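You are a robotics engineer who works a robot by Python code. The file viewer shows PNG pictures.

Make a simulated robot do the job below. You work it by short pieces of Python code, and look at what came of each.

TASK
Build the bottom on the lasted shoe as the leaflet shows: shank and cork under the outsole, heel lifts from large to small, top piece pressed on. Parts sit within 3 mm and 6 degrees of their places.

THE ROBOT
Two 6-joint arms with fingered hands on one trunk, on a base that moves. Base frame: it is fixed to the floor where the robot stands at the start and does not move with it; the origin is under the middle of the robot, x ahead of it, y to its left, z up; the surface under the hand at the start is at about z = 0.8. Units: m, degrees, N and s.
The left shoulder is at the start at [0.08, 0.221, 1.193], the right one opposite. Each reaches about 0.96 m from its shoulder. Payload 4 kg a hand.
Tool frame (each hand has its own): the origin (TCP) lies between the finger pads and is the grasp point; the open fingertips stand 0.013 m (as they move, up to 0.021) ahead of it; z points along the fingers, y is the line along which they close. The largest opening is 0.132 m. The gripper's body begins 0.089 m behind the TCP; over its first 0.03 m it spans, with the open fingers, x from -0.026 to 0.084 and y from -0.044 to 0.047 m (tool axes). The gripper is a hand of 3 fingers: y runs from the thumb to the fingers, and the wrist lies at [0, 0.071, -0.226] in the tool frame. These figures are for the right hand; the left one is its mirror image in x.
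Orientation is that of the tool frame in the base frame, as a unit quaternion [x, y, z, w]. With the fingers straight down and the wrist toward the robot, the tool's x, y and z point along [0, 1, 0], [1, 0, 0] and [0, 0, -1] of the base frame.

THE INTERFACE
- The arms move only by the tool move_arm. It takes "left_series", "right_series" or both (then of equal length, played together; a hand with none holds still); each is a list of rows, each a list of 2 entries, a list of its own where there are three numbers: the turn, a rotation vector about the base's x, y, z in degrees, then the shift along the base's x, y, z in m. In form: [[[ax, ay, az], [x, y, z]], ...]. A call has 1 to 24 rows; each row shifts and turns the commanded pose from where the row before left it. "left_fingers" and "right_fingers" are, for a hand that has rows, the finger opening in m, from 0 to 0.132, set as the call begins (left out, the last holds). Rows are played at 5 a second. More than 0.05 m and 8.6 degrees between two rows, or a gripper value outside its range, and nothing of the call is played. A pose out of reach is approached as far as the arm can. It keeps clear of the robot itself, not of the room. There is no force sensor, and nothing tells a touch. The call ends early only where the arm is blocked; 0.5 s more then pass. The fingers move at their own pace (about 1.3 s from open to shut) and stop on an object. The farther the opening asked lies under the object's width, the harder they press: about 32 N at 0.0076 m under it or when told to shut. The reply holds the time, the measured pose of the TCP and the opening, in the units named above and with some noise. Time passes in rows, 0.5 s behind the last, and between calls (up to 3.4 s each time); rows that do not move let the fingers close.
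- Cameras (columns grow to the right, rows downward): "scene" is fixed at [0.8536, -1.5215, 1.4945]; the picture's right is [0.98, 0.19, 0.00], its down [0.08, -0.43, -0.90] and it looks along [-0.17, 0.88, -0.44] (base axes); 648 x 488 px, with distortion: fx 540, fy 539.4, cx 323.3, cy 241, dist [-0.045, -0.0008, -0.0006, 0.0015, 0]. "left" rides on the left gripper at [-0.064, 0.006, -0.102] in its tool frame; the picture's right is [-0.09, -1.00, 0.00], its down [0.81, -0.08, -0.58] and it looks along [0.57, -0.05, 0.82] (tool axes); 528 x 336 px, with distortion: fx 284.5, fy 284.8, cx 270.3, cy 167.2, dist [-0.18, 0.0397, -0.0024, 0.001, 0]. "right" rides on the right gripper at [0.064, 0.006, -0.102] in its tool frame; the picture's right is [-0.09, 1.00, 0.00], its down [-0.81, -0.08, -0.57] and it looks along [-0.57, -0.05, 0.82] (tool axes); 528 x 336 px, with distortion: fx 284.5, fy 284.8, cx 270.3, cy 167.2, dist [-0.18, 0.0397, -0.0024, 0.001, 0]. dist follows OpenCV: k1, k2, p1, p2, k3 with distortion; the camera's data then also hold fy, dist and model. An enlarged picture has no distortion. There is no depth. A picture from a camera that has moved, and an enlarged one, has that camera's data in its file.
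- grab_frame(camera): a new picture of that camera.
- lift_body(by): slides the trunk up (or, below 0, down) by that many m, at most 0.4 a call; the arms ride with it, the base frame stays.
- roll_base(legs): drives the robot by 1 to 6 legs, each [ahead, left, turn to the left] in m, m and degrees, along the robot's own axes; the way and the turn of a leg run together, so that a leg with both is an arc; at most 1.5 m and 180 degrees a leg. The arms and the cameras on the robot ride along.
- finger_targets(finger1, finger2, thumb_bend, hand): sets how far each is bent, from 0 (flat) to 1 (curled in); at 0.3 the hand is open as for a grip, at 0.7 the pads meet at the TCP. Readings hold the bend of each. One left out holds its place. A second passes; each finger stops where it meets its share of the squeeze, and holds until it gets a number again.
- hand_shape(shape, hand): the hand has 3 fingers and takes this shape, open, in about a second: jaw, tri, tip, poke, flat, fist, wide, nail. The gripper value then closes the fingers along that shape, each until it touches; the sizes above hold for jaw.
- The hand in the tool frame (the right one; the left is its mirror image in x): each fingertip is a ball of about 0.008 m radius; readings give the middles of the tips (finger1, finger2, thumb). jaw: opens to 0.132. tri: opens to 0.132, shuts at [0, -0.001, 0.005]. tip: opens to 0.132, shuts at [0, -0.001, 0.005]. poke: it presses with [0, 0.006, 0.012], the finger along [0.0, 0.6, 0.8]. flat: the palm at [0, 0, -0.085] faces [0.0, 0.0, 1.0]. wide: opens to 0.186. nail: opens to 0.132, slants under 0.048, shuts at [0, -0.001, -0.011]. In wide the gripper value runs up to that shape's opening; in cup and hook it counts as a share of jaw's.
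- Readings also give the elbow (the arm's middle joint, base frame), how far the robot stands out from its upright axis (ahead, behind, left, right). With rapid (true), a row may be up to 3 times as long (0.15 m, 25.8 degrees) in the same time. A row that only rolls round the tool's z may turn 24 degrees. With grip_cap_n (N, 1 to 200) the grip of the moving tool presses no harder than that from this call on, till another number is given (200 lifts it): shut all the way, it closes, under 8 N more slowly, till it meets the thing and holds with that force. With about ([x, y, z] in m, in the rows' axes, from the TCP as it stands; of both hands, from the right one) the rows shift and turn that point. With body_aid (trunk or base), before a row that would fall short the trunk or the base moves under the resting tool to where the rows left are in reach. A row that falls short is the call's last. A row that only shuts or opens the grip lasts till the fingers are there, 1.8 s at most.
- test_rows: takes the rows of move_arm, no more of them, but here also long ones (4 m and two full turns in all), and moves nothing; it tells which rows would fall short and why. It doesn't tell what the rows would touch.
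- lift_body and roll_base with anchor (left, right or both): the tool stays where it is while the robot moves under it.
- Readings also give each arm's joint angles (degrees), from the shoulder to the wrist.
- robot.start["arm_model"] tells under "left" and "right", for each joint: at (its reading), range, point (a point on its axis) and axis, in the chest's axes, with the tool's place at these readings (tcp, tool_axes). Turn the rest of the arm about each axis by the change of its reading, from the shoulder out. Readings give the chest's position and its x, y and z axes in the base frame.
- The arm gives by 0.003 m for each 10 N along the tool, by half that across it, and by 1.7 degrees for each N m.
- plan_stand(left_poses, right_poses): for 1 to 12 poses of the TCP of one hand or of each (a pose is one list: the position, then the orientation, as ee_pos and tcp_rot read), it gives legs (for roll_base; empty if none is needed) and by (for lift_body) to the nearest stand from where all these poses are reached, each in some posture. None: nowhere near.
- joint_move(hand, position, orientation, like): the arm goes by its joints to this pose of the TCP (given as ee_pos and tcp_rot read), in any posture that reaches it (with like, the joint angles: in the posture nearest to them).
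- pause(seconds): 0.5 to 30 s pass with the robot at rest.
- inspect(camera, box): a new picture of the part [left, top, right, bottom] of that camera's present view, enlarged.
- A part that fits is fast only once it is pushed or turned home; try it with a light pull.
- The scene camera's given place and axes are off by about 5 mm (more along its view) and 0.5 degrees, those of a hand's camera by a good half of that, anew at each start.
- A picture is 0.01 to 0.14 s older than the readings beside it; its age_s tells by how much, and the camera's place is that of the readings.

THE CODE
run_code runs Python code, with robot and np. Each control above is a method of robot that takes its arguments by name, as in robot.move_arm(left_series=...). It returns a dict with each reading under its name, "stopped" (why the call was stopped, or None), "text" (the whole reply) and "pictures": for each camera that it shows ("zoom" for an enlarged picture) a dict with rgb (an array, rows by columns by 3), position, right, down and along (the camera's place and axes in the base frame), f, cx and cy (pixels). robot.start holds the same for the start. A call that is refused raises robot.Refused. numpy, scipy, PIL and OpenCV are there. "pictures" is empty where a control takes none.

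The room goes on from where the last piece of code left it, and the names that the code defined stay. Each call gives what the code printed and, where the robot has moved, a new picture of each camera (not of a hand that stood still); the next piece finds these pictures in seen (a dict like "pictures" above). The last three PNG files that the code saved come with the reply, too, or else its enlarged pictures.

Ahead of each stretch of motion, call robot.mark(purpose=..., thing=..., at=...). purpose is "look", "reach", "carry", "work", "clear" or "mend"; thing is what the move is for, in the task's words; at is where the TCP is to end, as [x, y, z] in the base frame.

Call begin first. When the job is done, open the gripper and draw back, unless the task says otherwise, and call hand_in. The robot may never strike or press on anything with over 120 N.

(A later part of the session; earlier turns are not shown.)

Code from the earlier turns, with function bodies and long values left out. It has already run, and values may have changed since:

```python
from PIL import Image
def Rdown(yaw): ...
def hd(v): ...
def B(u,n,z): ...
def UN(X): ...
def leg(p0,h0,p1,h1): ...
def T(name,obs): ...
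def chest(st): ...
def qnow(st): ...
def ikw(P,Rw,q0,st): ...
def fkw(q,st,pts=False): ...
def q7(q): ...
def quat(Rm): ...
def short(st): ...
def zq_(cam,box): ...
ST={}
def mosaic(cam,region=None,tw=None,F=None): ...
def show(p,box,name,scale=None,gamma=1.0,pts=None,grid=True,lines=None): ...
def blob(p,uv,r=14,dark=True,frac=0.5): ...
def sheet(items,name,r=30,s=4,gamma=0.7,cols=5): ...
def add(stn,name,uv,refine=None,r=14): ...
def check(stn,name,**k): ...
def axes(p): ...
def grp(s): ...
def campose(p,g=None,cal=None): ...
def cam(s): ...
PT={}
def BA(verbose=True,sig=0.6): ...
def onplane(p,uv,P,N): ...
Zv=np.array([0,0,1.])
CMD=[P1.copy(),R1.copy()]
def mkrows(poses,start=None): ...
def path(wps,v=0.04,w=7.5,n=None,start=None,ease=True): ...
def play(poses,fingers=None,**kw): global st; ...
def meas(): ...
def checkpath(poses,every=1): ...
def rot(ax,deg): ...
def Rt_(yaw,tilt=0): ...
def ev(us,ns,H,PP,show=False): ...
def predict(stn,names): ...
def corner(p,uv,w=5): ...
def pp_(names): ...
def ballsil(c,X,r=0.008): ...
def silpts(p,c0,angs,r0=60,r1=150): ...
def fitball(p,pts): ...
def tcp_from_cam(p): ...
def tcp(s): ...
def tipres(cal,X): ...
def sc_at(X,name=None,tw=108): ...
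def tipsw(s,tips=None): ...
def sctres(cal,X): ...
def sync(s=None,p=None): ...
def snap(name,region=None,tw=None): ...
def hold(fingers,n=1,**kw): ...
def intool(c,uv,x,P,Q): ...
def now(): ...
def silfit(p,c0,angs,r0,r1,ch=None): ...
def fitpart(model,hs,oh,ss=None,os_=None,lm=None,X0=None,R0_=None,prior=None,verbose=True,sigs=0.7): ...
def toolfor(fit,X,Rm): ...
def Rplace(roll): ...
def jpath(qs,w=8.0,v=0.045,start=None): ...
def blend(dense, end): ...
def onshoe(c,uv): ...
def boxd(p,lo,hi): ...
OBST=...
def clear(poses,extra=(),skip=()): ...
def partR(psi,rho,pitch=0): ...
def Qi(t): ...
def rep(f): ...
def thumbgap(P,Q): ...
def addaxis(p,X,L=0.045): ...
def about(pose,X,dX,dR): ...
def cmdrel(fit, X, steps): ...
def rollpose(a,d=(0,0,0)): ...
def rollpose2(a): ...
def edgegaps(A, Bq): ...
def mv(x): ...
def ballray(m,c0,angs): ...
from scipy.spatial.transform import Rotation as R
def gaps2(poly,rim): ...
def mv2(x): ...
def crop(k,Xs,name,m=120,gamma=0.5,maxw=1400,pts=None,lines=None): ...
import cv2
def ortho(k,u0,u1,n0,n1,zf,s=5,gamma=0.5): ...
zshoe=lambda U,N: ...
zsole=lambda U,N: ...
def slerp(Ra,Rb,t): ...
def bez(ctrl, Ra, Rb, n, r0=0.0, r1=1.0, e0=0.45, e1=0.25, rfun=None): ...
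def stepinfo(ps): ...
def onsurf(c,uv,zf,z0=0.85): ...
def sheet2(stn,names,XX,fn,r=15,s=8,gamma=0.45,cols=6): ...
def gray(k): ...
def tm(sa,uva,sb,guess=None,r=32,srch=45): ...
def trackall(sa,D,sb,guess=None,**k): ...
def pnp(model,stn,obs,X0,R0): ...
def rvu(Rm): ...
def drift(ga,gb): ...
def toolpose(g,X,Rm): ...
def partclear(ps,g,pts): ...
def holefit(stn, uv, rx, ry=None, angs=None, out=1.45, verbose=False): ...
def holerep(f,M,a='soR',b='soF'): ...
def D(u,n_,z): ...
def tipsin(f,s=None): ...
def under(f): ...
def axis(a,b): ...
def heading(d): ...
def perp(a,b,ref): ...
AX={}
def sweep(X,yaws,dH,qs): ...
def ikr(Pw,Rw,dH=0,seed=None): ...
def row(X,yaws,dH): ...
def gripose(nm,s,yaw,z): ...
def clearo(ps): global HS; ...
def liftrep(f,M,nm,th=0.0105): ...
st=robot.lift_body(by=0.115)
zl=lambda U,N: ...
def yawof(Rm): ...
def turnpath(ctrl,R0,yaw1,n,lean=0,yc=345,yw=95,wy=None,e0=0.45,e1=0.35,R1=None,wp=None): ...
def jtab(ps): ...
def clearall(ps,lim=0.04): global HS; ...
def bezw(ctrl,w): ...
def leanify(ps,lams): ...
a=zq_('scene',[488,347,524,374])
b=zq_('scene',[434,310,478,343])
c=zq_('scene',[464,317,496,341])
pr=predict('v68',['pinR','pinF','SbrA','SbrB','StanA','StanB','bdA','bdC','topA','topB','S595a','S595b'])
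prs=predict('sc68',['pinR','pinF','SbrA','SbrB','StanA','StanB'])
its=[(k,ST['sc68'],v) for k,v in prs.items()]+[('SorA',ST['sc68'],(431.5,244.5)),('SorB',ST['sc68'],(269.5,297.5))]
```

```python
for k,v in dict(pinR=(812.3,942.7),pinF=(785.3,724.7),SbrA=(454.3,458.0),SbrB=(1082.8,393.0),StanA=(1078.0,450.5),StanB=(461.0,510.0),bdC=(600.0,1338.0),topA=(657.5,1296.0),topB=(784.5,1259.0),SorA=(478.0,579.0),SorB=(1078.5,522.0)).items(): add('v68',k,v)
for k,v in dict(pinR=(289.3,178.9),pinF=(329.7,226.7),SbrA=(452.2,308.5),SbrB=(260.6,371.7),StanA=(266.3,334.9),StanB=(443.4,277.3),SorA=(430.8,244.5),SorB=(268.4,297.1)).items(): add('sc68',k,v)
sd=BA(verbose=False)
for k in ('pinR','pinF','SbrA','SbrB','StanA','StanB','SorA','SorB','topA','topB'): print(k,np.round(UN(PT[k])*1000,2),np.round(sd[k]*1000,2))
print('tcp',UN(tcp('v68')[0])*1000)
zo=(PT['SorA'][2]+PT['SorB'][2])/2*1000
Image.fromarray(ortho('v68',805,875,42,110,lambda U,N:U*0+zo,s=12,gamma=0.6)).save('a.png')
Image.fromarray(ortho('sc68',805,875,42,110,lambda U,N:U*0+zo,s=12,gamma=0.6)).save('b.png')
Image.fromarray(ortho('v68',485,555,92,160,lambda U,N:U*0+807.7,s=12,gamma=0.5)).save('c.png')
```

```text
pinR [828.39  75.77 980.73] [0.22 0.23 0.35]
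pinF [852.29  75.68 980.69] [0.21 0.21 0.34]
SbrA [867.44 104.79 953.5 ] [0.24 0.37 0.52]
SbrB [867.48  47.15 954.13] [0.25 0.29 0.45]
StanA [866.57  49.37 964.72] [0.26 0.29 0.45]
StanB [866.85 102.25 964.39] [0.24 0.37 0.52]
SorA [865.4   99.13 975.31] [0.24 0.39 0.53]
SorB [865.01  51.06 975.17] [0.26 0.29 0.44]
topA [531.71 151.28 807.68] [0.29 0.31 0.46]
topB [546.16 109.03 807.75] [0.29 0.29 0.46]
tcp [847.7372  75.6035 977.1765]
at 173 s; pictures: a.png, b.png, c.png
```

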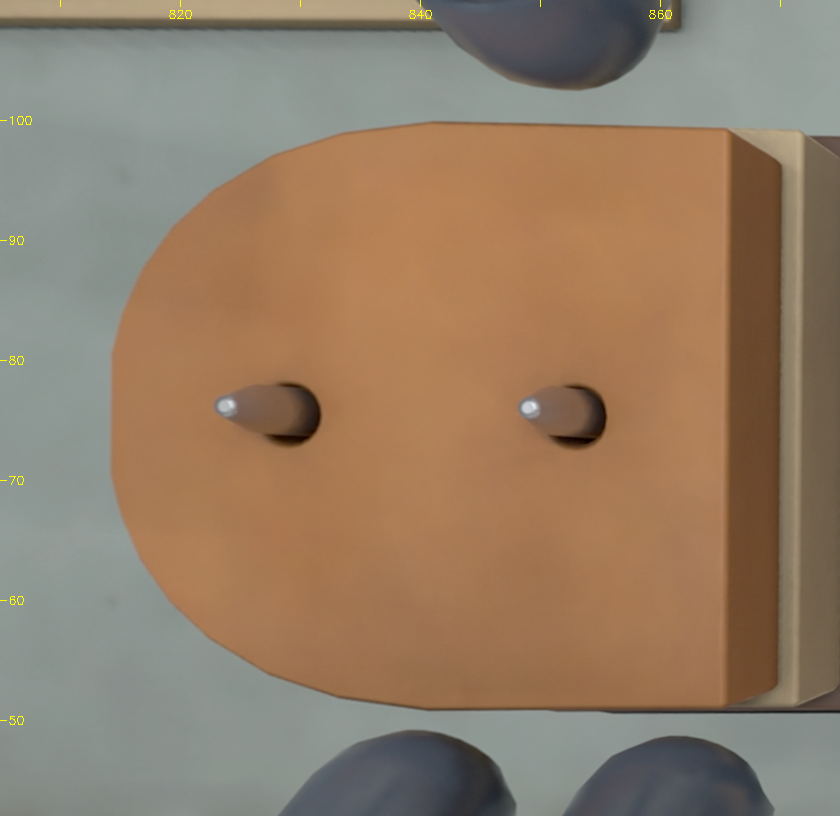

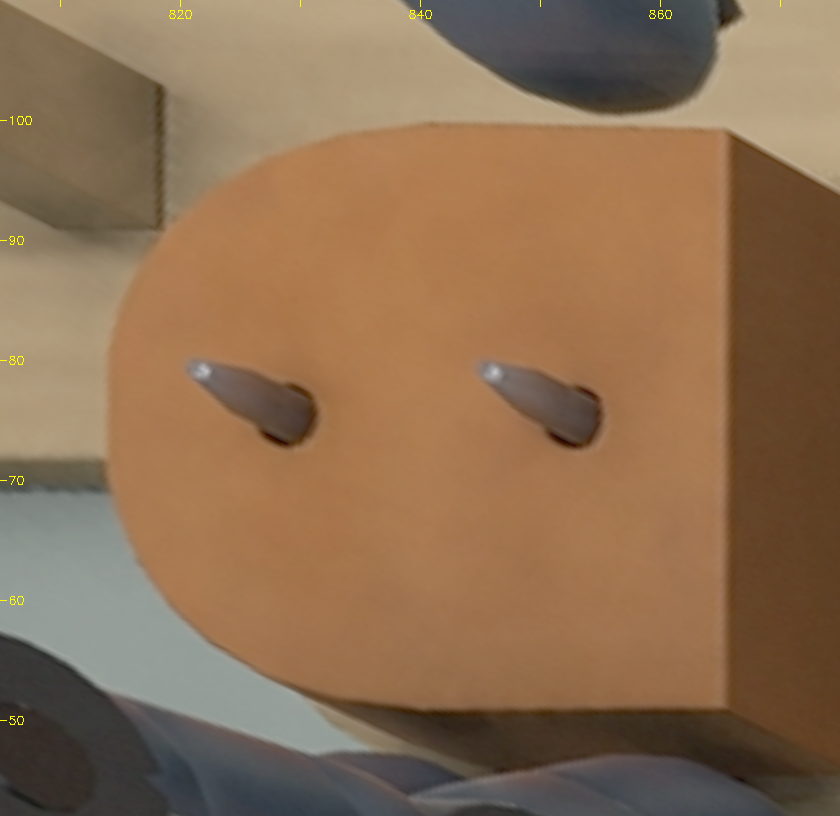

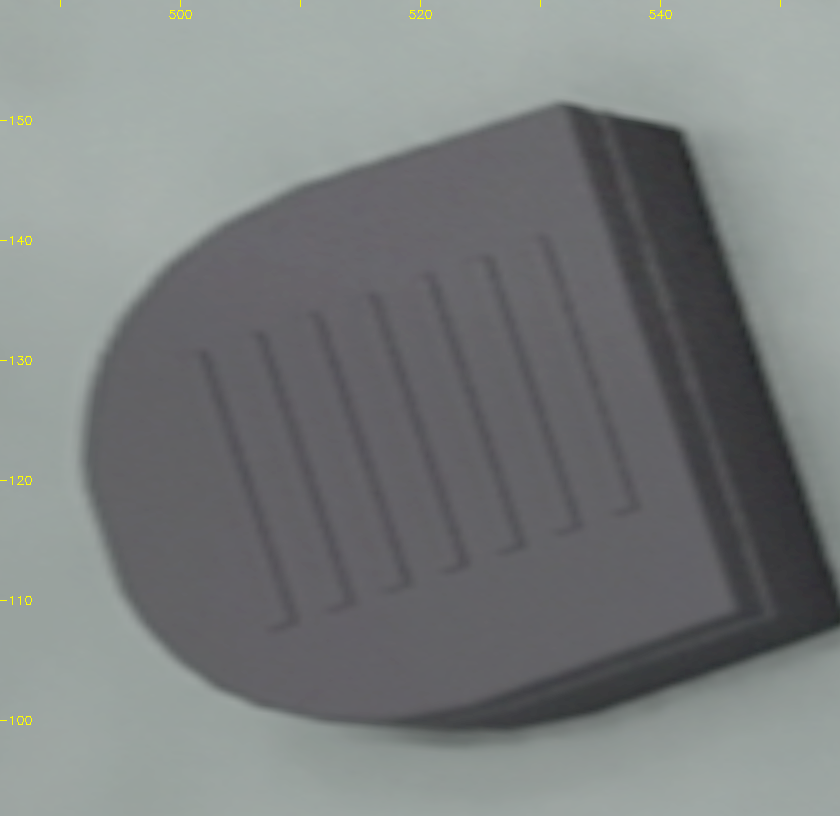

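```python
print(st['right_shape'])
for k,p in ST.items():
    if 'st' in p:
        s_=p['st'];print(k,round(s_['clock'],1),s_['right_shape'],'g',round(s_['right_grip_width']*1000,1),'tcp',np.round(UN(p['tcp'])*1000).astype(int),'tipz',np.round(np.array(s_['right_fingertips'])[:,2]*1000,1),p['rgb'].shape[:2])
```

```text
jaw
v2 17.0 jaw g 131.8 tcp [ 879  121 1119] tipz [5.  5.4 3.9] (1914, 1768)
v3 19.8 jaw g 34.8 tcp [ 647  190 1006] tipz [4.8 5.8 4. ] (1914, 1891)
v4 23.8 jaw g 34.8 tcp [550 208 883] tipz [4.8 5.8 4. ] (2080, 3276)
v5 25.3 jaw g 34.8 tcp [570 207 833] tipz [4.8 5.8 4. ] (1508, 957)
v6 27.2 jaw g 9.2 tcp [570 207 833] tipz [5.5 6.4 4.2] (1508, 957)
v7 32.0 jaw g 0.0 tcp [ 898   74 1004] tipz [3.8 3.8 3. ] (1988, 2038)
v8 36.5 nail g 30.2 tcp [560 208 854] tipz [-10.  -11.6 -12.8] (1381, 1217)
v9 39.6 nail g 14.9 tcp [578 206 815] tipz [ -9.5 -11.  -12.1] (1508, 957)
v10 40.4 nail g 15.0 tcp [575 205 826] tipz [ -9.5 -11.  -12.1] (1508, 957)
v11 42.2 nail g 4.7 tcp [574 206 825] tipz [-11.5 -11.8 -13.4] (1508, 957)
v12 43.5 nail g 3.3 tcp [574 206 854] tipz [-11.1 -11.1 -12.8] (1593, 957)
v13 47.0 nail g 0.0 tcp [905  71 993] tipz [-11.1 -11.8 -13.3] (1809, 985)
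v14 49.8 nail g 69.8 tcp [ 560  200 1001] tipz [4.3 4.7 2.4] (1526, 1616)
v15 57.3 jaw g 18.0 tcp [408 196 849] tipz [5.9 6.2 5. ] (1873, 1579)
v16 59.8 jaw g 0.2 tcp [407 197 814] tipz [4.2 5.3 4.4] (1271, 1074)
v17 61.5 jaw g 0.2 tcp [449 191 822] tipz [6.2 5.3 2.8] (1271, 1074)
v18 63.4 jaw g 13.0 tcp [448 191 815] tipz [5.7 5.1 3.6] (1271, 1074)
v19 65.2 jaw g 13.1 tcp [443 234 814] tipz [4.7 5.1 4.1] (1388, 1100)
v20 66.5 jaw g 0.1 tcp [443 234 815] tipz [5.  5.8 4.5] (1509, 1133)
v21 67.5 jaw g 0.1 tcp [443 234 826] tipz [5.  6.1 3.9] (1509, 1133)
v22 69.8 jaw g 5.1 tcp [443 232 814] tipz [3.2 5.5 2.6] (1509, 1133)
v23 73.2 jaw g 1.3 tcp [484 269 819] tipz [4.9 5.1 4.1] (1509, 1133)
v24 75.2 jaw g 0.0 tcp [484 270 815] tipz [5.1 5.6 3.2] (1509, 1133)
v25 76.2 jaw g 0.0 tcp [484 270 829] tipz [5.5 5.6 3.2] (1509, 1133)
v26 82.0 jaw g 0.0 tcp [ 899   50 1005] tipz [5.5 5.6 3.2] (1509, 1304)
v27 83.3 jaw g 0.0 tcp [897  50 986] tipz [5.4 4.7 3.2] (1368, 901)
v28 84.5 jaw g 0.0 tcp [898  50 985] tipz [5.1 5.2 3.2] (1398, 1133)
v29 86.0 jaw g 0.0 tcp [895  53 971] tipz [5.1 5.2 3.2] (1398, 1304)
v31 90.0 fingers g 48.9 tcp [898  65 969] tipz [6.3 6.8 4. ] (1151, 788)
v32 92.2 jaw g 66.1 tcp [ 890  101 1049] tipz [5.2 5.1 4.5] (1388, 1268)
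v33 98.0 jaw g 66.1 tcp [718 208 851] tipz [5.2 5.1 4.5] (1398, 1421)
v34 99.3 jaw g 66.1 tcp [717 208 826] tipz [5.2 5.1 4.5] (2080, 3276)
v35 100.4 jaw g 53.0 tcp [717 209 827] tipz [5.5 5.5 4.1] (1216, 1641)
v36 101.5 jaw g 52.5 tcp [717 208 835] tipz [5.6 5.5 4.1] (1216, 1641)
v37 105.4 jaw g 52.5 tcp [ 985   78 1001] tipz [5.1 5.5 4.9] (1470, 1972)
v38 106.3 jaw g 52.5 tcp [986  78 993] tipz [5.1 5.5 4.9] (1418, 1541)
v39 107.4 jaw g 68.1 tcp [987  78 993] tipz [4.5 5.3 5. ] (1418, 1541)
v40 111.3 jaw g 89.3 tcp [636 310 854] tipz [4.5 4.9 4.5] (2080, 3276)
v41 113.2 jaw g 67.4 tcp [636 310 854] tipz [5.8 5.2 3.4] (1889, 1763)
v42 114.1 jaw g 67.4 tcp [637 311 866] tipz [5.8 5.2 3.4] (1889, 1763)
v43 118.0 jaw g 67.3 tcp [ 930   77 1017] tipz [5.8 5.2 3.4] (1889, 1763)
v44 119.6 jaw g 67.3 tcp [ 929   75 1011] tipz [5.8 5.2 3.4] (1889, 1763)
v45 121.0 jaw g 64.0 tcp [929  74 995] tipz [5.3 5.2 4.5] (1889, 1763)
v46 122.6 jaw g 81.4 tcp [928  75 995] tipz [5.4 5.5 4.2] (1889, 1763)
v47 125.6 jaw g 14.9 tcp [ 829   77 1003] tipz [4.4 5.7 2.6] (1160, 1237)
v48 127.1 jaw g 9.8 tcp [829  76 984] tipz [5.7 5.7 5.2] (1398, 1304)
v49 128.8 jaw g 11.7 tcp [829  76 958] tipz [4.8 5.7 4.1] (1398, 1304)
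v50 131.6 jaw g 68.5 tcp [663 120 814] tipz [4.6 4.5 4.2] (1250, 1676)
v51 133.5 jaw g 55.2 tcp [665 119 813] tipz [5.  4.8 4. ] (1250, 1676)
v52 137.1 jaw g 55.2 tcp [849  76 998] tipz [5.  4.8 4. ] (1538, 1677)
v53 138.6 jaw g 54.6 tcp [850  77 983] tipz [4.5 4.8 4. ] (1538, 1677)
v54 140.1 jaw g 54.6 tcp [849  76 958] tipz [4.5 4.8 4. ] (1538, 1677)
v55 143.2 jaw g 66.6 tcp [ 849   77 1070] tipz [4.9 5.4 4.2] (2080, 3276)
v56 148.4 jaw g 66.6 tcp [733  83 835] tipz [4.9 5.4 4.2] (1250, 1676)
v57 149.7 jaw g 66.6 tcp [733  82 814] tipz [4.9 5.4 4.2] (1250, 1676)
v58 151.0 jaw g 52.4 tcp [733  82 814] tipz [5.1 4.9 4.4] (1250, 1676)
v59 154.4 jaw g 52.6 tcp [ 839   76 1001] tipz [5.1 4.9 3.3] (1606, 1820)
v60 156.0 jaw g 51.7 tcp [840  75 983] tipz [5.1 5.3 4.3] (1606, 1820)
v61 157.2 jaw g 51.7 tcp [840  77 968] tipz [5.1 4.8 3.9] (1606, 1820)
v63 162.7 jaw g 60.8 tcp [595  45 816] tipz [4.6 5.2 3.8] (1250, 1676)
v64 164.1 jaw g 45.8 tcp [594  44 815] tipz [4.8 5.  3.8] (1250, 1676)
v65 169.2 jaw g 45.2 tcp [847  76 999] tipz [4.8 5.  3.8] (1538, 1677)
v66 170.7 jaw g 45.2 tcp [849  77 983] tipz [4.8 5.  3.8] (1538, 1677)
v67 171.4 jaw g 45.2 tcp [848  75 978] tipz [4.8 5.  3.8] (1538, 1677)
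v68 172.8 jaw g 55.2 tcp [848  76 978] tipz [4.8 6.  4.3] (1538, 1677)
at 173 s; pictures: none, as the robot has not moved
```

```python
def remap_to(sa,sb):
    # picture sa seen in the pixel grid of sb, both fixed to the hand
    pa,pb=ST[sa],ST[sb]
    def loc(p):
        Pn,Qn=tcp_from_cam(p);return Qn.T@np.c_[p['right'],p['down'],p['along']]
    Ra,Rb=loc(pa),loc(pb)
    K=lambda p:np.array([[p['f'],0,p['cx']],[0,p['f'],p['cy']],[0,0,1]])
    Hm=K(pb)@Rb.T@Ra@np.linalg.inv(K(pa))
    return cv2.warpPerspective(pa['rgb'],Hm,pb['rgb'].shape[1::-1],flags=cv2.INTER_LINEAR)
def crop(im,b,g=0.55,s=1): 
    o=(255*(im[b[1]:b[3],b[0]:b[2]]/255.)**g).astype(np.uint8)
    return cv2.resize(o,None,fx=s,fy=s,interpolation=cv2.INTER_CUBIC)
a=remap_to('v64','v65');b=ST['v65']['rgb'];c=ST['v66']['rgb']
bx=(400,440,1200,1040)
Image.fromarray(np.vstack([np.hstack([crop(a,bx),crop(b,bx)]),np.hstack([(crop(a,bx)//2+crop(b,bx)//2),(crop(c,bx)//2+crop(b,bx)//2)])])).save('a.png')
Image.fromarray(crop(ST['v8']['rgb'],(0,0,1217,1381))).save('b.png')
print(ST['v8']['st']['right_fingertips'],ST['v9']['st']['right_fingertips'])
```

```text
[[0.0117, 0.023, -0.01], [-0.0119, 0.022, -0.0116], [0.0005, -0.0237, -0.0128]] [[0.0113, 0.0157, -0.0095], [-0.0113, 0.0155, -0.011], [-0.0002, -0.0162, -0.0121]]
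at 173 s; pictures: a.png, b.png
```

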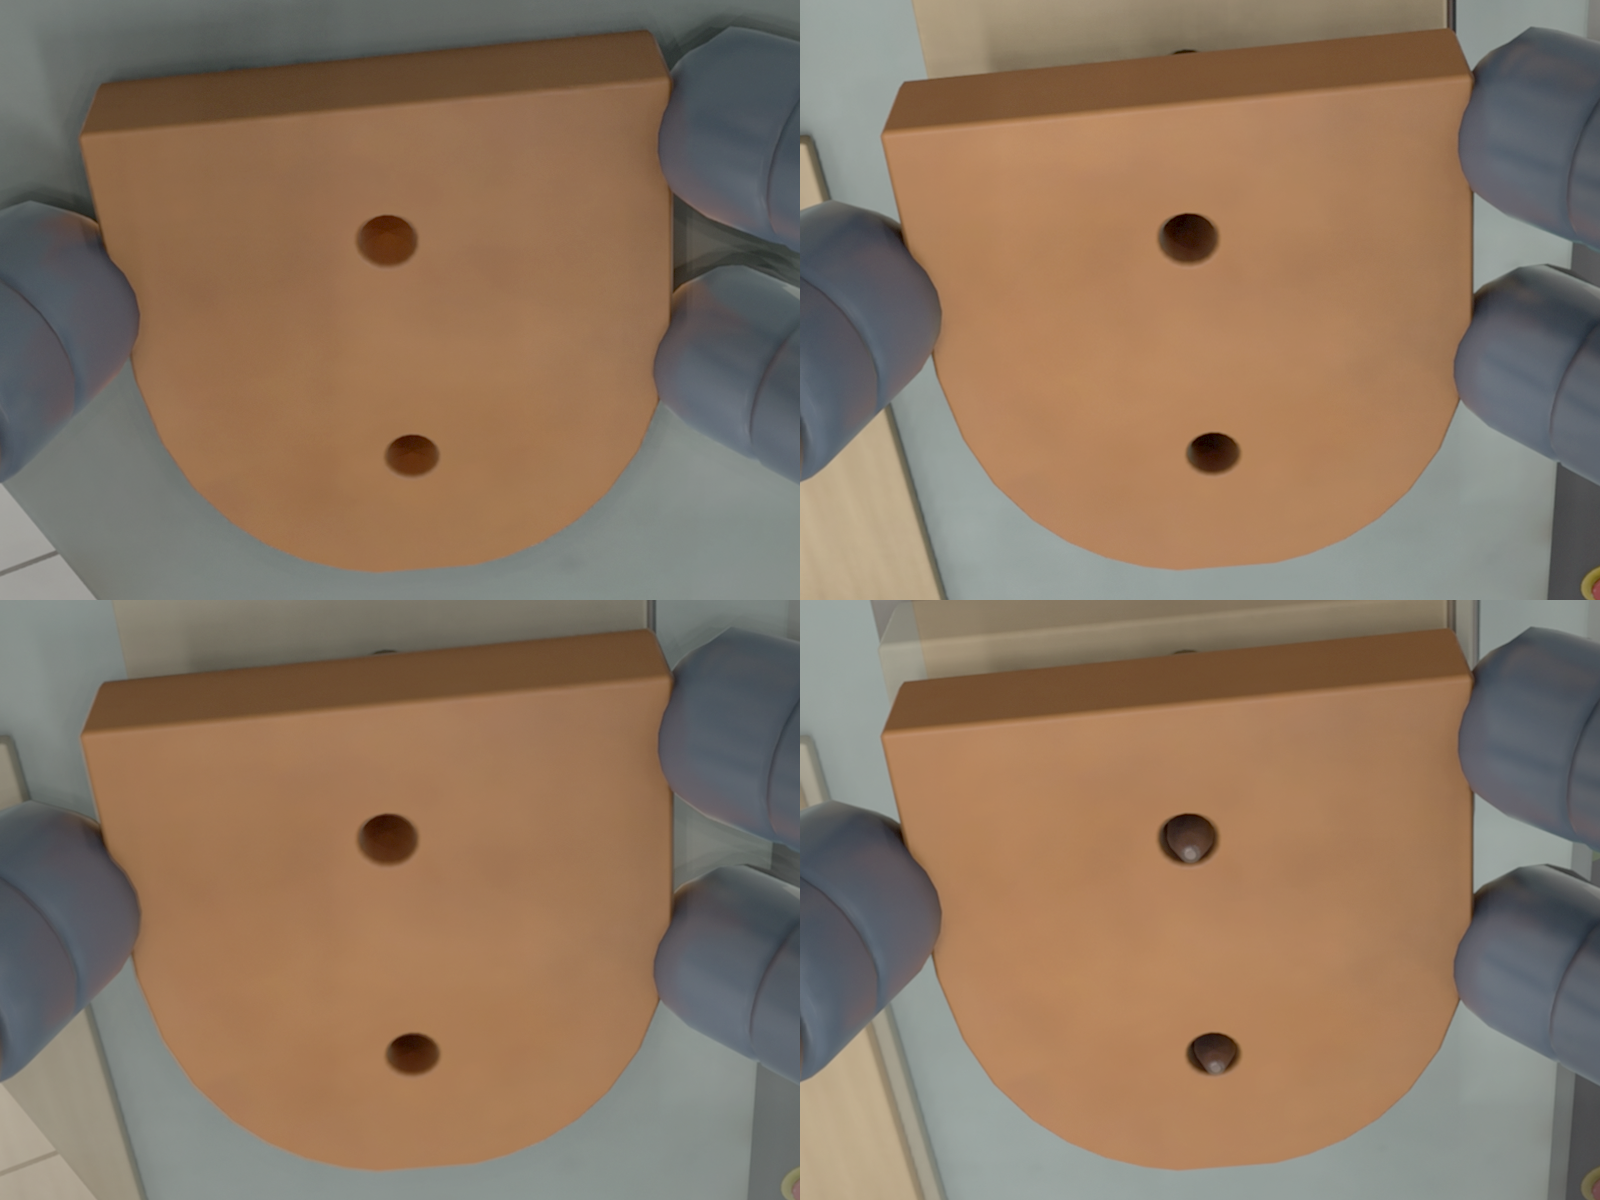

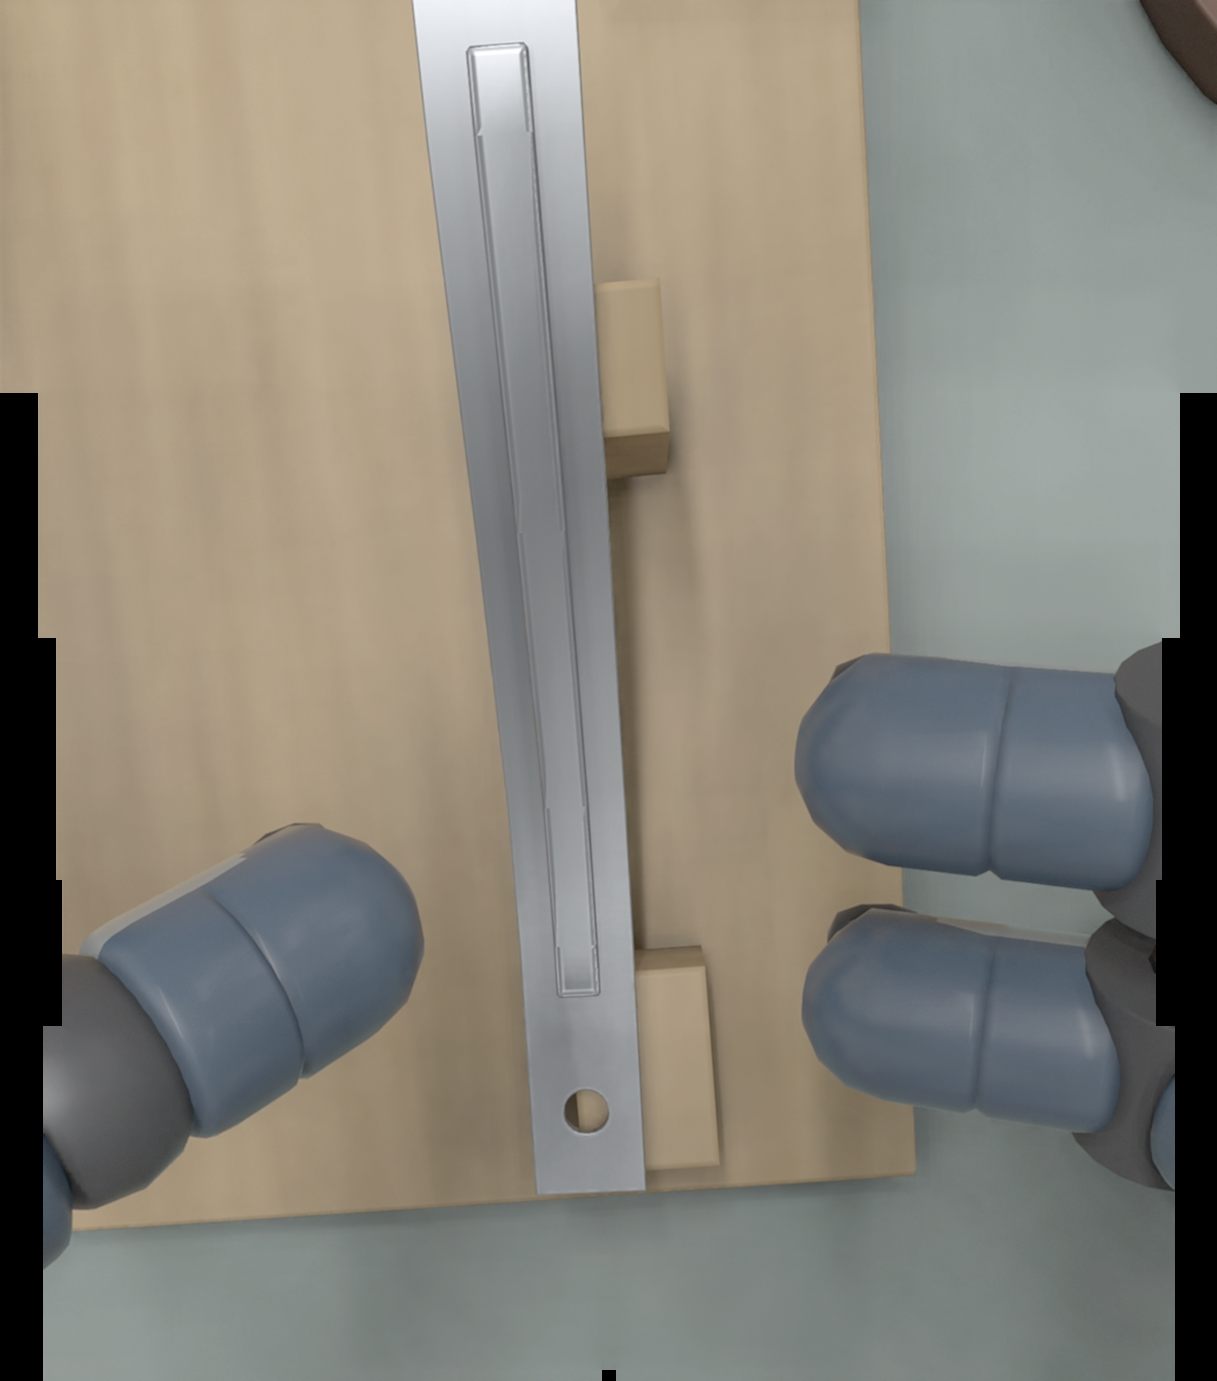

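```python
def shift(a,b,uv,r=35):
    x,y=[int(v) for v in uv];A=cv2.cvtColor(a[y-r:y+r,x-r:x+r],cv2.COLOR_RGB2GRAY).astype(np.float32);Bm=cv2.cvtColor(b[y-r:y+r,x-r:x+r],cv2.COLOR_RGB2GRAY).astype(np.float32)
    w=np.eye(2,3,dtype=np.float32)
    try: cc_,w=cv2.findTransformECC(A,Bm,w,cv2.MOTION_TRANSLATION,(3,100,1e-6),None,5)
    except Exception as e: return None
    return np.round(w[:,2],2),round(cc_,2)
ST['v64r']=dict(ST['v65'],rgb=remap_to('v64','v65'))
for uv in ((600,566),(750,552),(950,530)):
    print(uv,shift(ST['v64r']['rgb'],ST['v65']['rgb'],uv,22),shift(ST['v65']['rgb'],ST['v66']['rgb'],uv,22))
for s_ in ('v64r','v65','v66'):
    print(s_,np.round(holefit(s_,(788,679),30,26),2),np.round(holefit(s_,(813,893),27,21),2))
del ST['v64r']
print(ST['v65']['f'])
Image.fromarray(np.hstack([cv2.resize(crop(ST[k]['rgb'],(0,0,*ST[k]['rgb'].shape[1::-1])),None,fx=0.5,fy=0.5) for k in ('v35','v36')])).save('a.png')
Image.fromarray(np.hstack([cv2.resize(crop(ST[k]['rgb'],(0,0,*ST[k]['rgb'].shape[1::-1])),None,fx=0.45,fy=0.45) for k in ('v42','v44')])).save('b.png')
```

```text
(600, 566) (array([21.01, -4.45], dtype=float32), 0.97) (array([22.86, -1.9 ], dtype=float32), 1.0)
(750, 552) (array([20.99, -4.11], dtype=float32), 1.0) (array([12.83, -0.96], dtype=float32), 1.0)
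(950, 530) (array([-1.97, -2.17], dtype=float32), 1.0) (array([-0.08,  0.16], dtype=float32), 1.0)
v64r [786.77 680.6 ] [811.56 895.46]
v65 [787.95 678.46] [812.82 893.17]
v66 [788.12 679.21] [813.05 893.81]
1400
at 173 s; pictures: a.png, b.png
```

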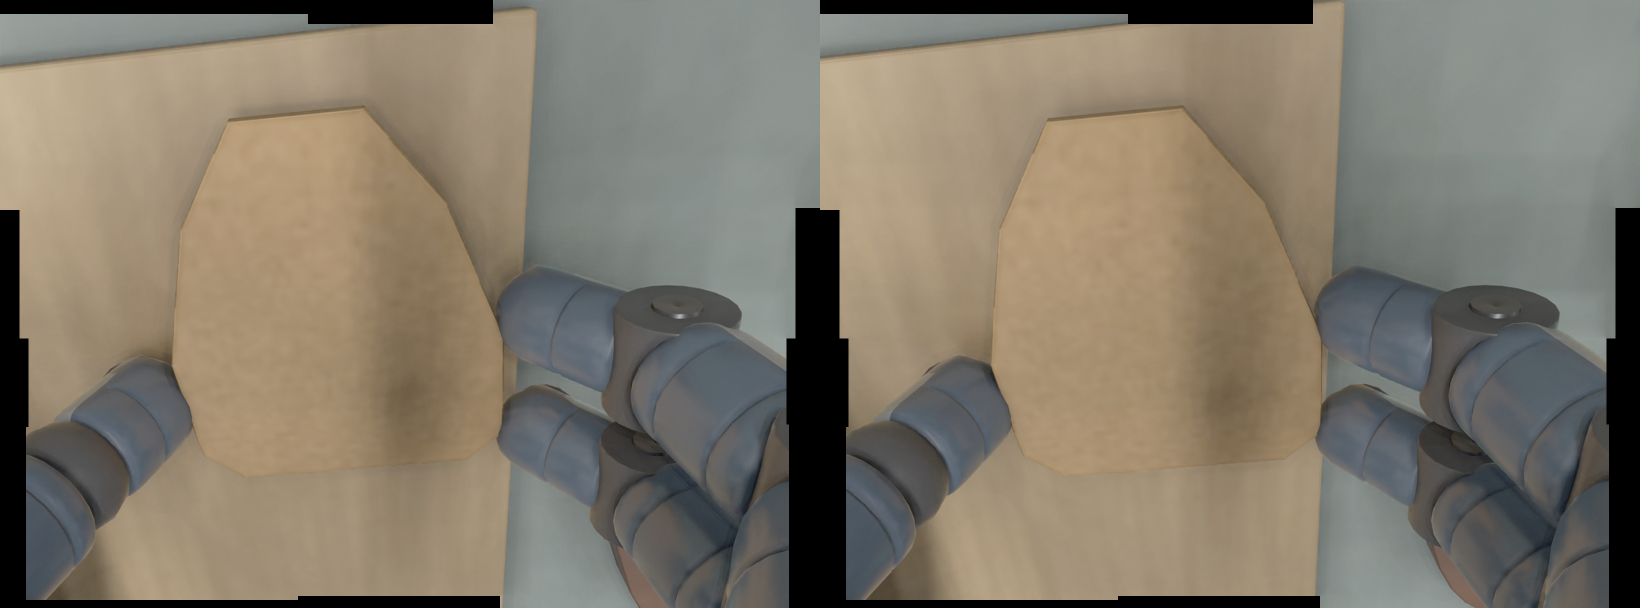

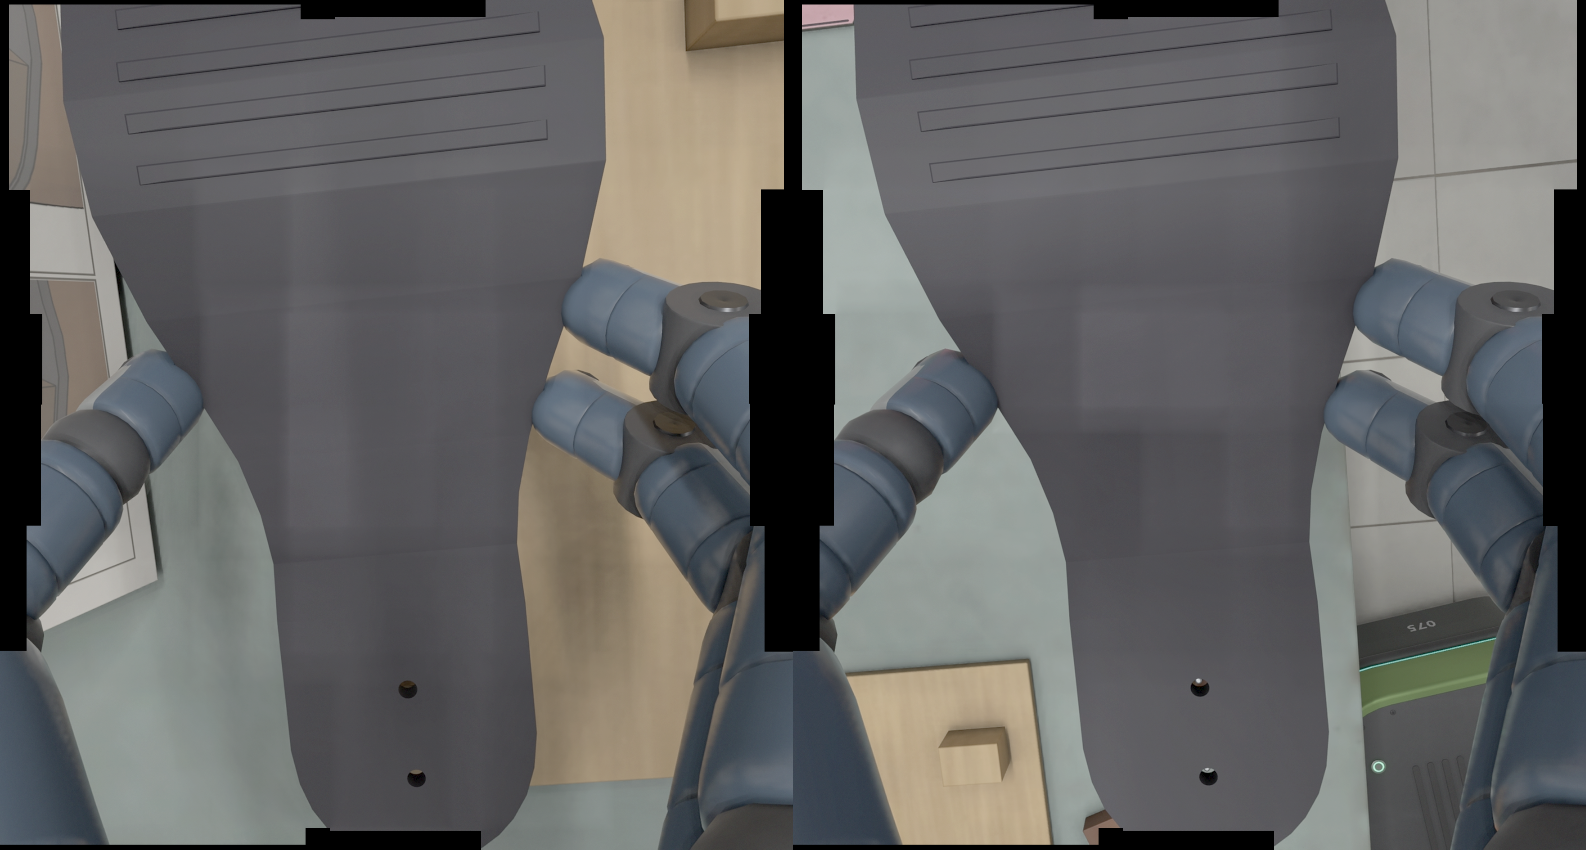

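```python
for s_ in ('v41','v42','v43','v44'):
    print(s_,ST[s_]['st']['clock'],np.round(holefit(s_,(906,1530),20,18),2),np.round(holefit(s_,(925,1727),19,16),2))
for uv in ((306,372),(1215,268),(1200,355),(207,478)):
    print(uv,[shift(ST[a_]['rgb'],ST[b_]['rgb'],uv,22) for a_,b_ in (('v41','v42'),('v42','v43'),('v43','v44'))])
# brown and tan
for a_,b_ in (('v51','v52'),('v58','v59')):
    r_=remap_to(a_,b_);Image.fromarray(np.hstack([crop(r_,(380,380,1280,1100)),crop(ST[b_]['rgb'],(380,380,1280,1100))])).save(a_+'.png')
```

```text
v41 113.2 [ 906.71 1532.13] [ 925.92 1729.83]
v42 114.1 [ 905.89 1531.72] [ 925.16 1729.37]
v43 118.0 [-13045.78 -11769.27] [ 922.8  1725.94]
v44 119.6 [ 903.84 1527.99] [ 922.86 1725.75]
(306, 372) [(array([-0.35, -0.45], dtype=float32), 0.58), (array([-0.48, -5.58], dtype=float32), 0.77), (array([-0.03, -0.11], dtype=float32), 0.98)]
(1215, 268) [(array([-1.67, -0.12], dtype=float32), 0.96), None, (array([-0.05, -0.04], dtype=float32), 0.96)]
(1200, 355) [None, None, (array([-6.6 ,  2.75], dtype=float32), 0.9)]
(207, 478) [(array([ -0.83, -14.49], dtype=float32), 0.88), (array([-0.46, -4.76], dtype=float32), 0.93), (array([-0.13, -0.47], dtype=float32), 0.98)]
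at 173 s; pictures: v51.png, v58.png
```

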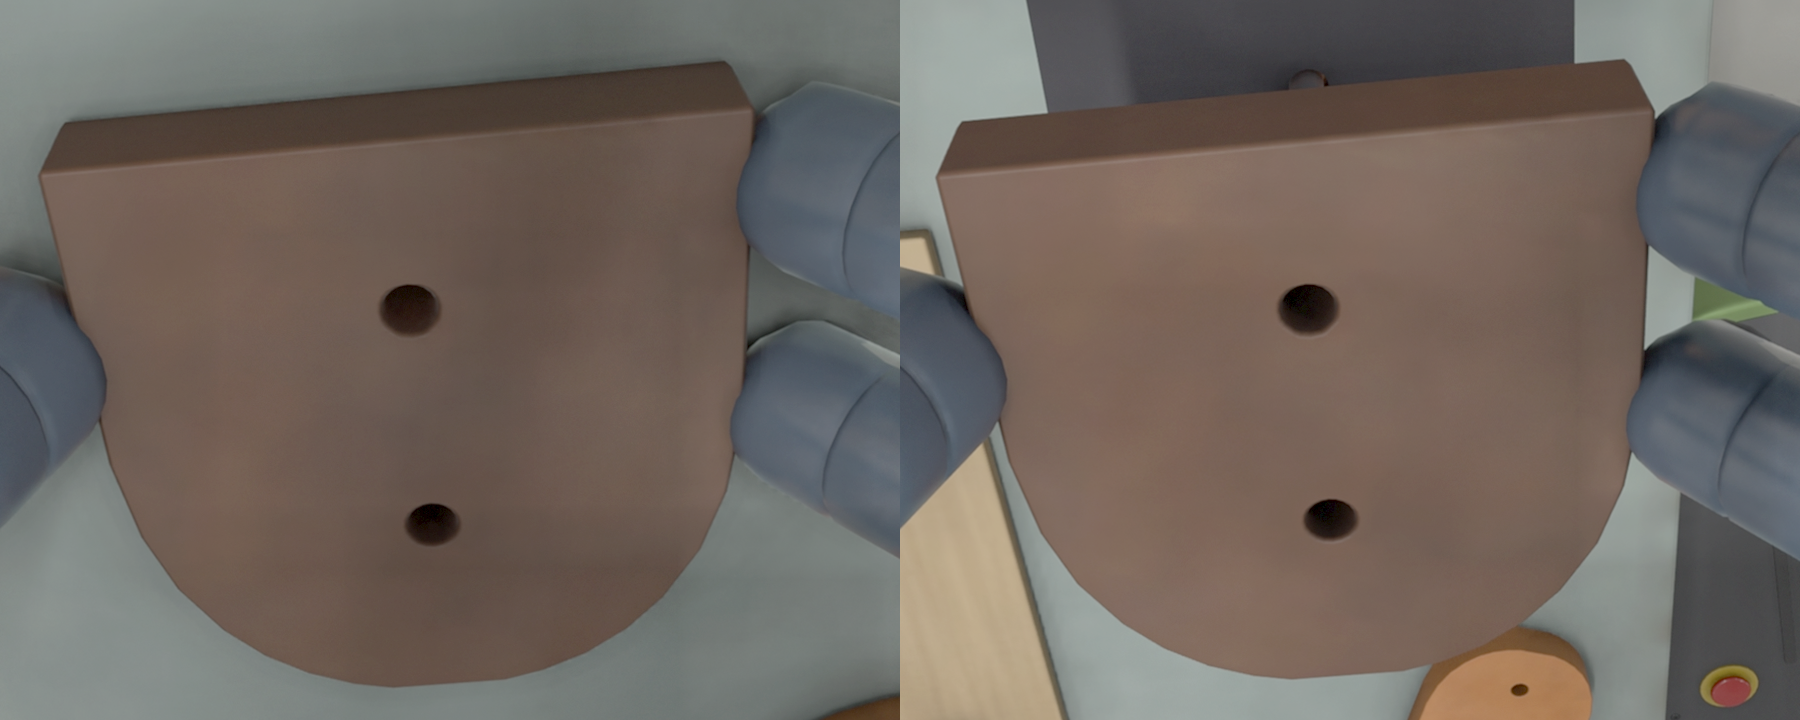

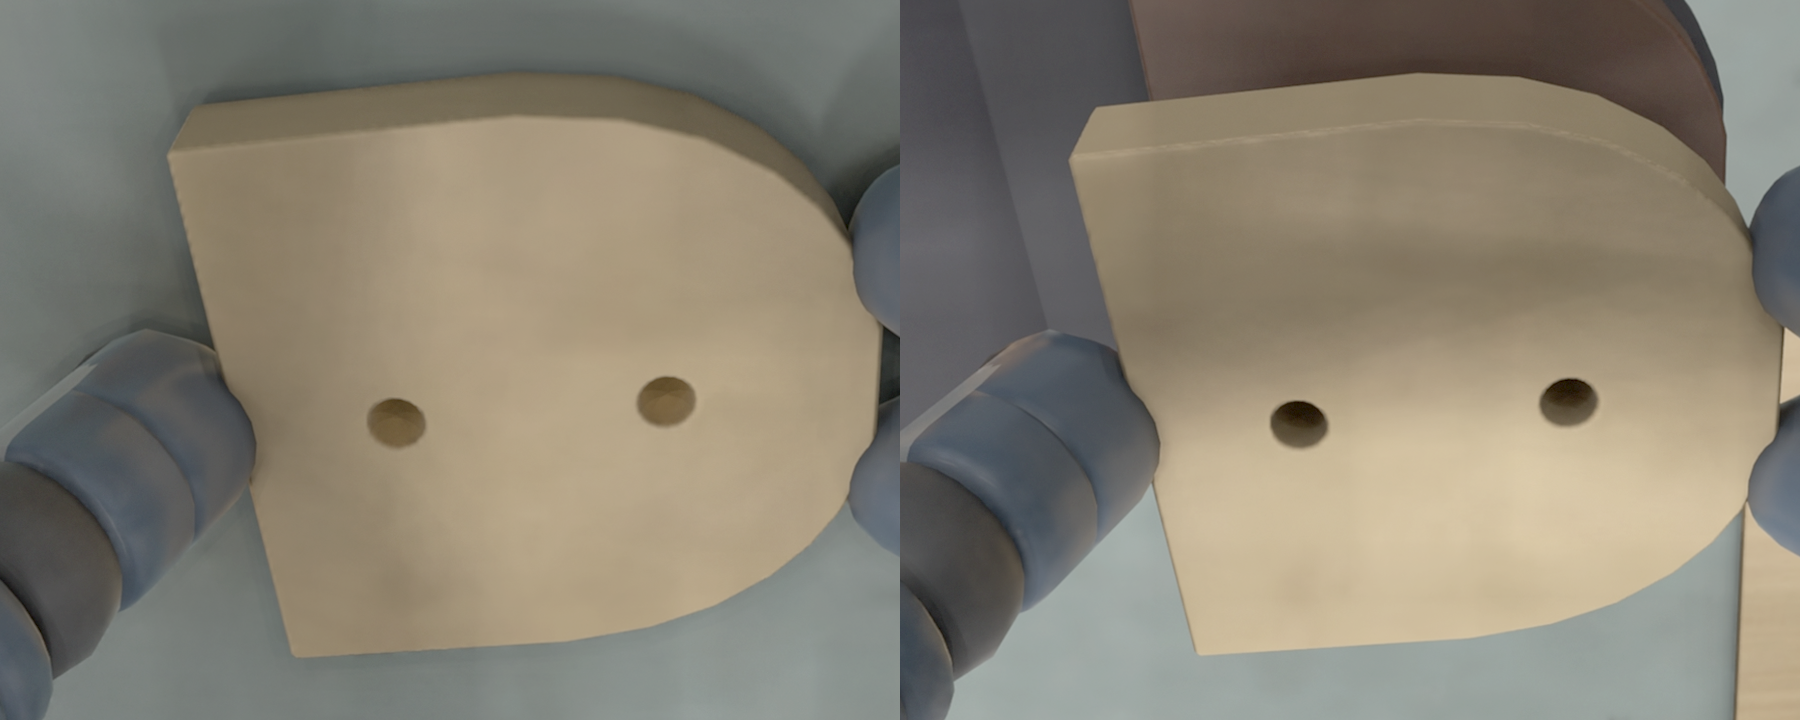

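```python
for k in ('v50','v51','v57','v58','v63','v64','v16','v18','v19','v20','v22'):
    try: print(k,np.round(UN(tcp(k)[0])*1000,2),np.round(rvu(tcp(k)[1]@Rdown(yawof(tcp(k)[1])).T),2))
    except Exception as e: print(k,e)
OBST['heel']=((0.8,0.043,0.8),(0.87,0.108,0.954));OBST['tan']=((0.81,0.049,0.8),(0.867,0.103,0.965));OBST['or']=((0.814,0.0505,0.8),(0.866,0.100,0.9755))
Mb=(PT['topA']+PT['topB'])/2;e_=PT['topA']-PT['topB'];e_[2]=0;e_/=np.linalg.norm(e_);AX['top']=np.cross(e_,Zv)
print('heading',heading(AX['top']),UN(Mb+0.01*AX['top'])*1000)
ytop=heading(AX['top'])+270
Xg=Mb-0.017*AX['top'];Xg[2]=0.8145
Qg=Rdown(ytop)@R.from_euler('x',-0.9,degrees=True).as_matrix()
P0=CMD[0].copy()
ctrl=[P0,P0+D(0,0,30),P0+D(-25,2,52),B(0.70,0.10,0.995),Xg+D(12,0,120),Xg+D(0,0,45),Xg]
ps=bez(ctrl,CMD[1],Qg,19,r0=0.15,r1=0.8,e0=0.35,e1=0.15)
print(stepinfo(ps));jtab(ps);print(clearall(ps))
print(robot.test_rows(right_series=mkrows(ps))['text'])
```

```text
v50 [663.35 119.61 814.62] [-0.03 -0.04  0.  ]
v51 [665.48 118.78 813.01] [-0.1 -0.2  0. ]
v57 [732.93  81.52 814.4 ] [-0.11  0.01 -0.  ]
v58 [732.98  82.26 814.46] [ 0.03 -0.14 -0.  ]
v63 [594.35  45.82 815.61] [ 0.14 -0.35 -0.  ]
v64 [594.04  44.05 814.51] [ 0.09 -0.35 -0.  ]
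v16 [406.97 197.28 814.25] [ 0.21 -0.08  0.  ]
v18 [447.97 191.15 814.57] [ 0.32 -0.06  0.  ]
v19 [443.17 233.76 814.37] [-0.35 -0.19 -0.  ]
v20 [443.44 233.72 814.67] [-0.35 -0.19 -0.  ]
v22 [443.01 232.41 814.05] [-0.46 -0.22 -0.  ]
heading -32.2023981926752 [548.3946 133.3955 807.7131]
[(np.float64(9.9), np.float64(0.0)), (np.float64(20.2), np.float64(0.0)), (np.float64(27.4), np.float64(0.0)), (np.float64(28.2), np.float64(0.7)), (np.float64(28.3), np.float64(1.5)), (np.float64(28.3), np.float64(1.8)), (np.float64(28.3), np.float64(2.1)), (np.float64(28.3), np.float64(2.3)), (np.float64(28.3), np.float64(2.3)), (np.float64(28.3), np.float64(2.3)), (np.float64(28.3), np.float64(2.2)), (np.float64(28.2), np.float64(1.9)), (np.float64(28.2), np.float64(1.6)), (np.float64(28.2), np.float64(1.1)), (np.float64(28.2), np.float64(0.0)), (np.float64(28.2), np.float64(0.0)), (np.float64(18.4), np.float64(0.0)), (np.float64(11.3), np.float64(0.0)), (np.float64(4.2), np.float64(0.0))]
0 [848  75 987] 218 lean 0.9 [ 74  21  76  36 -80 115] 
1 [ 842   76 1006] 218 lean 0.9 [ 73  20  80  36 -82 118] 
2 [ 817   79 1018] 218 lean 0.9 [ 72  17  87  35 -84 121] 
3 [ 789   84 1016] 219 lean 0.9 [ 70  14  91  35 -84 123] 
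4 [ 762   89 1011] 220 lean 0.8 [ 68  11  95  34 -84 123] 
5 [ 735   93 1004] 222 lean 0.7 [ 65   8  97  34 -83 124] 
6 [708  98 996] 224 lean 0.6 [ 63   5  99  34 -83 123] 
7 [682 102 987] 226 lean 0.6 [ 60   2 101  34 -82 123] 
8 [655 106 978] 229 lean 0.6 [ 57   0 102  33 -80 123] 
9 [629 110 967] 231 lean 0.6 [ 54  -2 103  33 -79 123] 
10 [604 114 956] 233 lean 0.7 [ 51  -4 103  33 -77 123] 
11 [580 118 942] 235 lean 0.8 [ 48  -6 102  32 -74 122] 
12 [558 121 924] 237 lean 0.8 [ 44  -7 101  32 -71 122] 
13 [540 123 902] 238 lean 0.9 [ 42  -8  98  33 -67 121] 
14 [530 124 876] 238 lean 0.9 [ 40  -8  94  33 -62 120] 
15 [524 125 848] 238 lean 0.9 [ 39  -8  88  34 -58 118] 
16 [523 125 830] 238 lean 0.9 [ 39  -7  84  35 -55 116] 
17 [523 125 819] 238 lean 0.9 [ 39  -6  82  36 -53 115] 
18 [523 125 814] 238 lean 0.9 [ 39  -6  81  37 -53 114] 
{'bench': (-0.002, 18, (0, -0.042, 0.004)), 'heel': (0.019, 0, (-0.012, 0.042, 0.005)), 'waist': (0.022, 0, (0.012, 0.042, 0.005)), 'pins': (0.028, 0, (0, -0.042, 0.004)), 'board': (-0.001, 18, (0, -0.042, 0.004)), 'top': (-0.001, 18, (0.012, 0.042, 0.005)), 'heel2': (0.027, 0, (0.012, 0.042, 0.005)), 'tan': (0.012, 0, (0, -0.042, 0.004)), 'or': (0.007, 0, (0.012, 0.042, 0.005))}
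every row is in reach
right fingertips at the last pose, as now bent (base frame): [[0.537, -0.589, 0.811], [0.517, -0.577, 0.81], [0.566, -0.521, 0.81]]
at 173 s; pictures: scene
```

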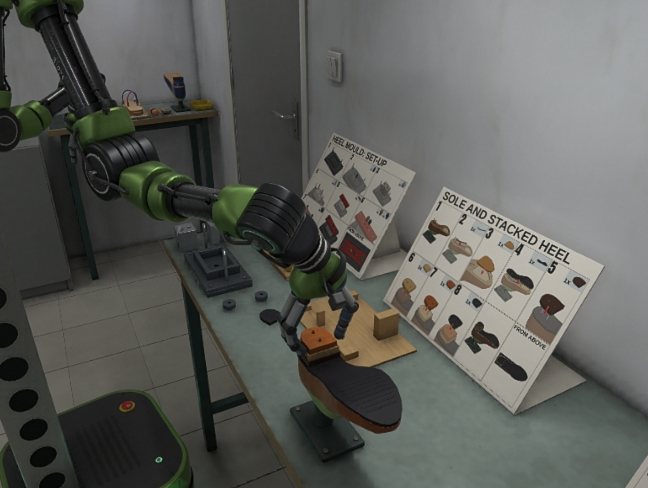

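```python
robot.mark(purpose='reach',thing='top piece',at=[float(x) for x in Xg])
play(ps)
snap('v69',(130,20,430,300));s69=sc_at(Xg,'sc69')
Image.fromarray(crop(ST['v69']['rgb'],(0,0,1677,1538),0.6)).save('a.png');Image.fromarray(crop(ST['sc69']['rgb'],(0,0,648,488),0.6,1.6)).save('b.png')
```

```text
t 177.6 stopped None UN [0.5236 0.1255 0.817 ] rot [-0.0094 -0.0181 -0.9998] yaw 237.7 grip 0.0556 q [ 38.9  -6.   80.9  36.2 -52.7 114.6] H 1.5445
   tips [[0.0121, 0.0356, 0.0048], [-0.0125, 0.0353, 0.006], [0.0006, -0.037, 0.0043]] [0.53, 0.53, 0.53] | 
   meas-cmd mm(u,n,z) [0.78 0.81 2.5 ] deg [-0.22 -0.18 -0.1 ]
v69 (1538, 1677, 3) tcp [520.6161 125.8061 814.9187] cmd [522.8525 124.6569 814.5   ]
at 178 s; pictures: scene, right, a.png, b.png
```

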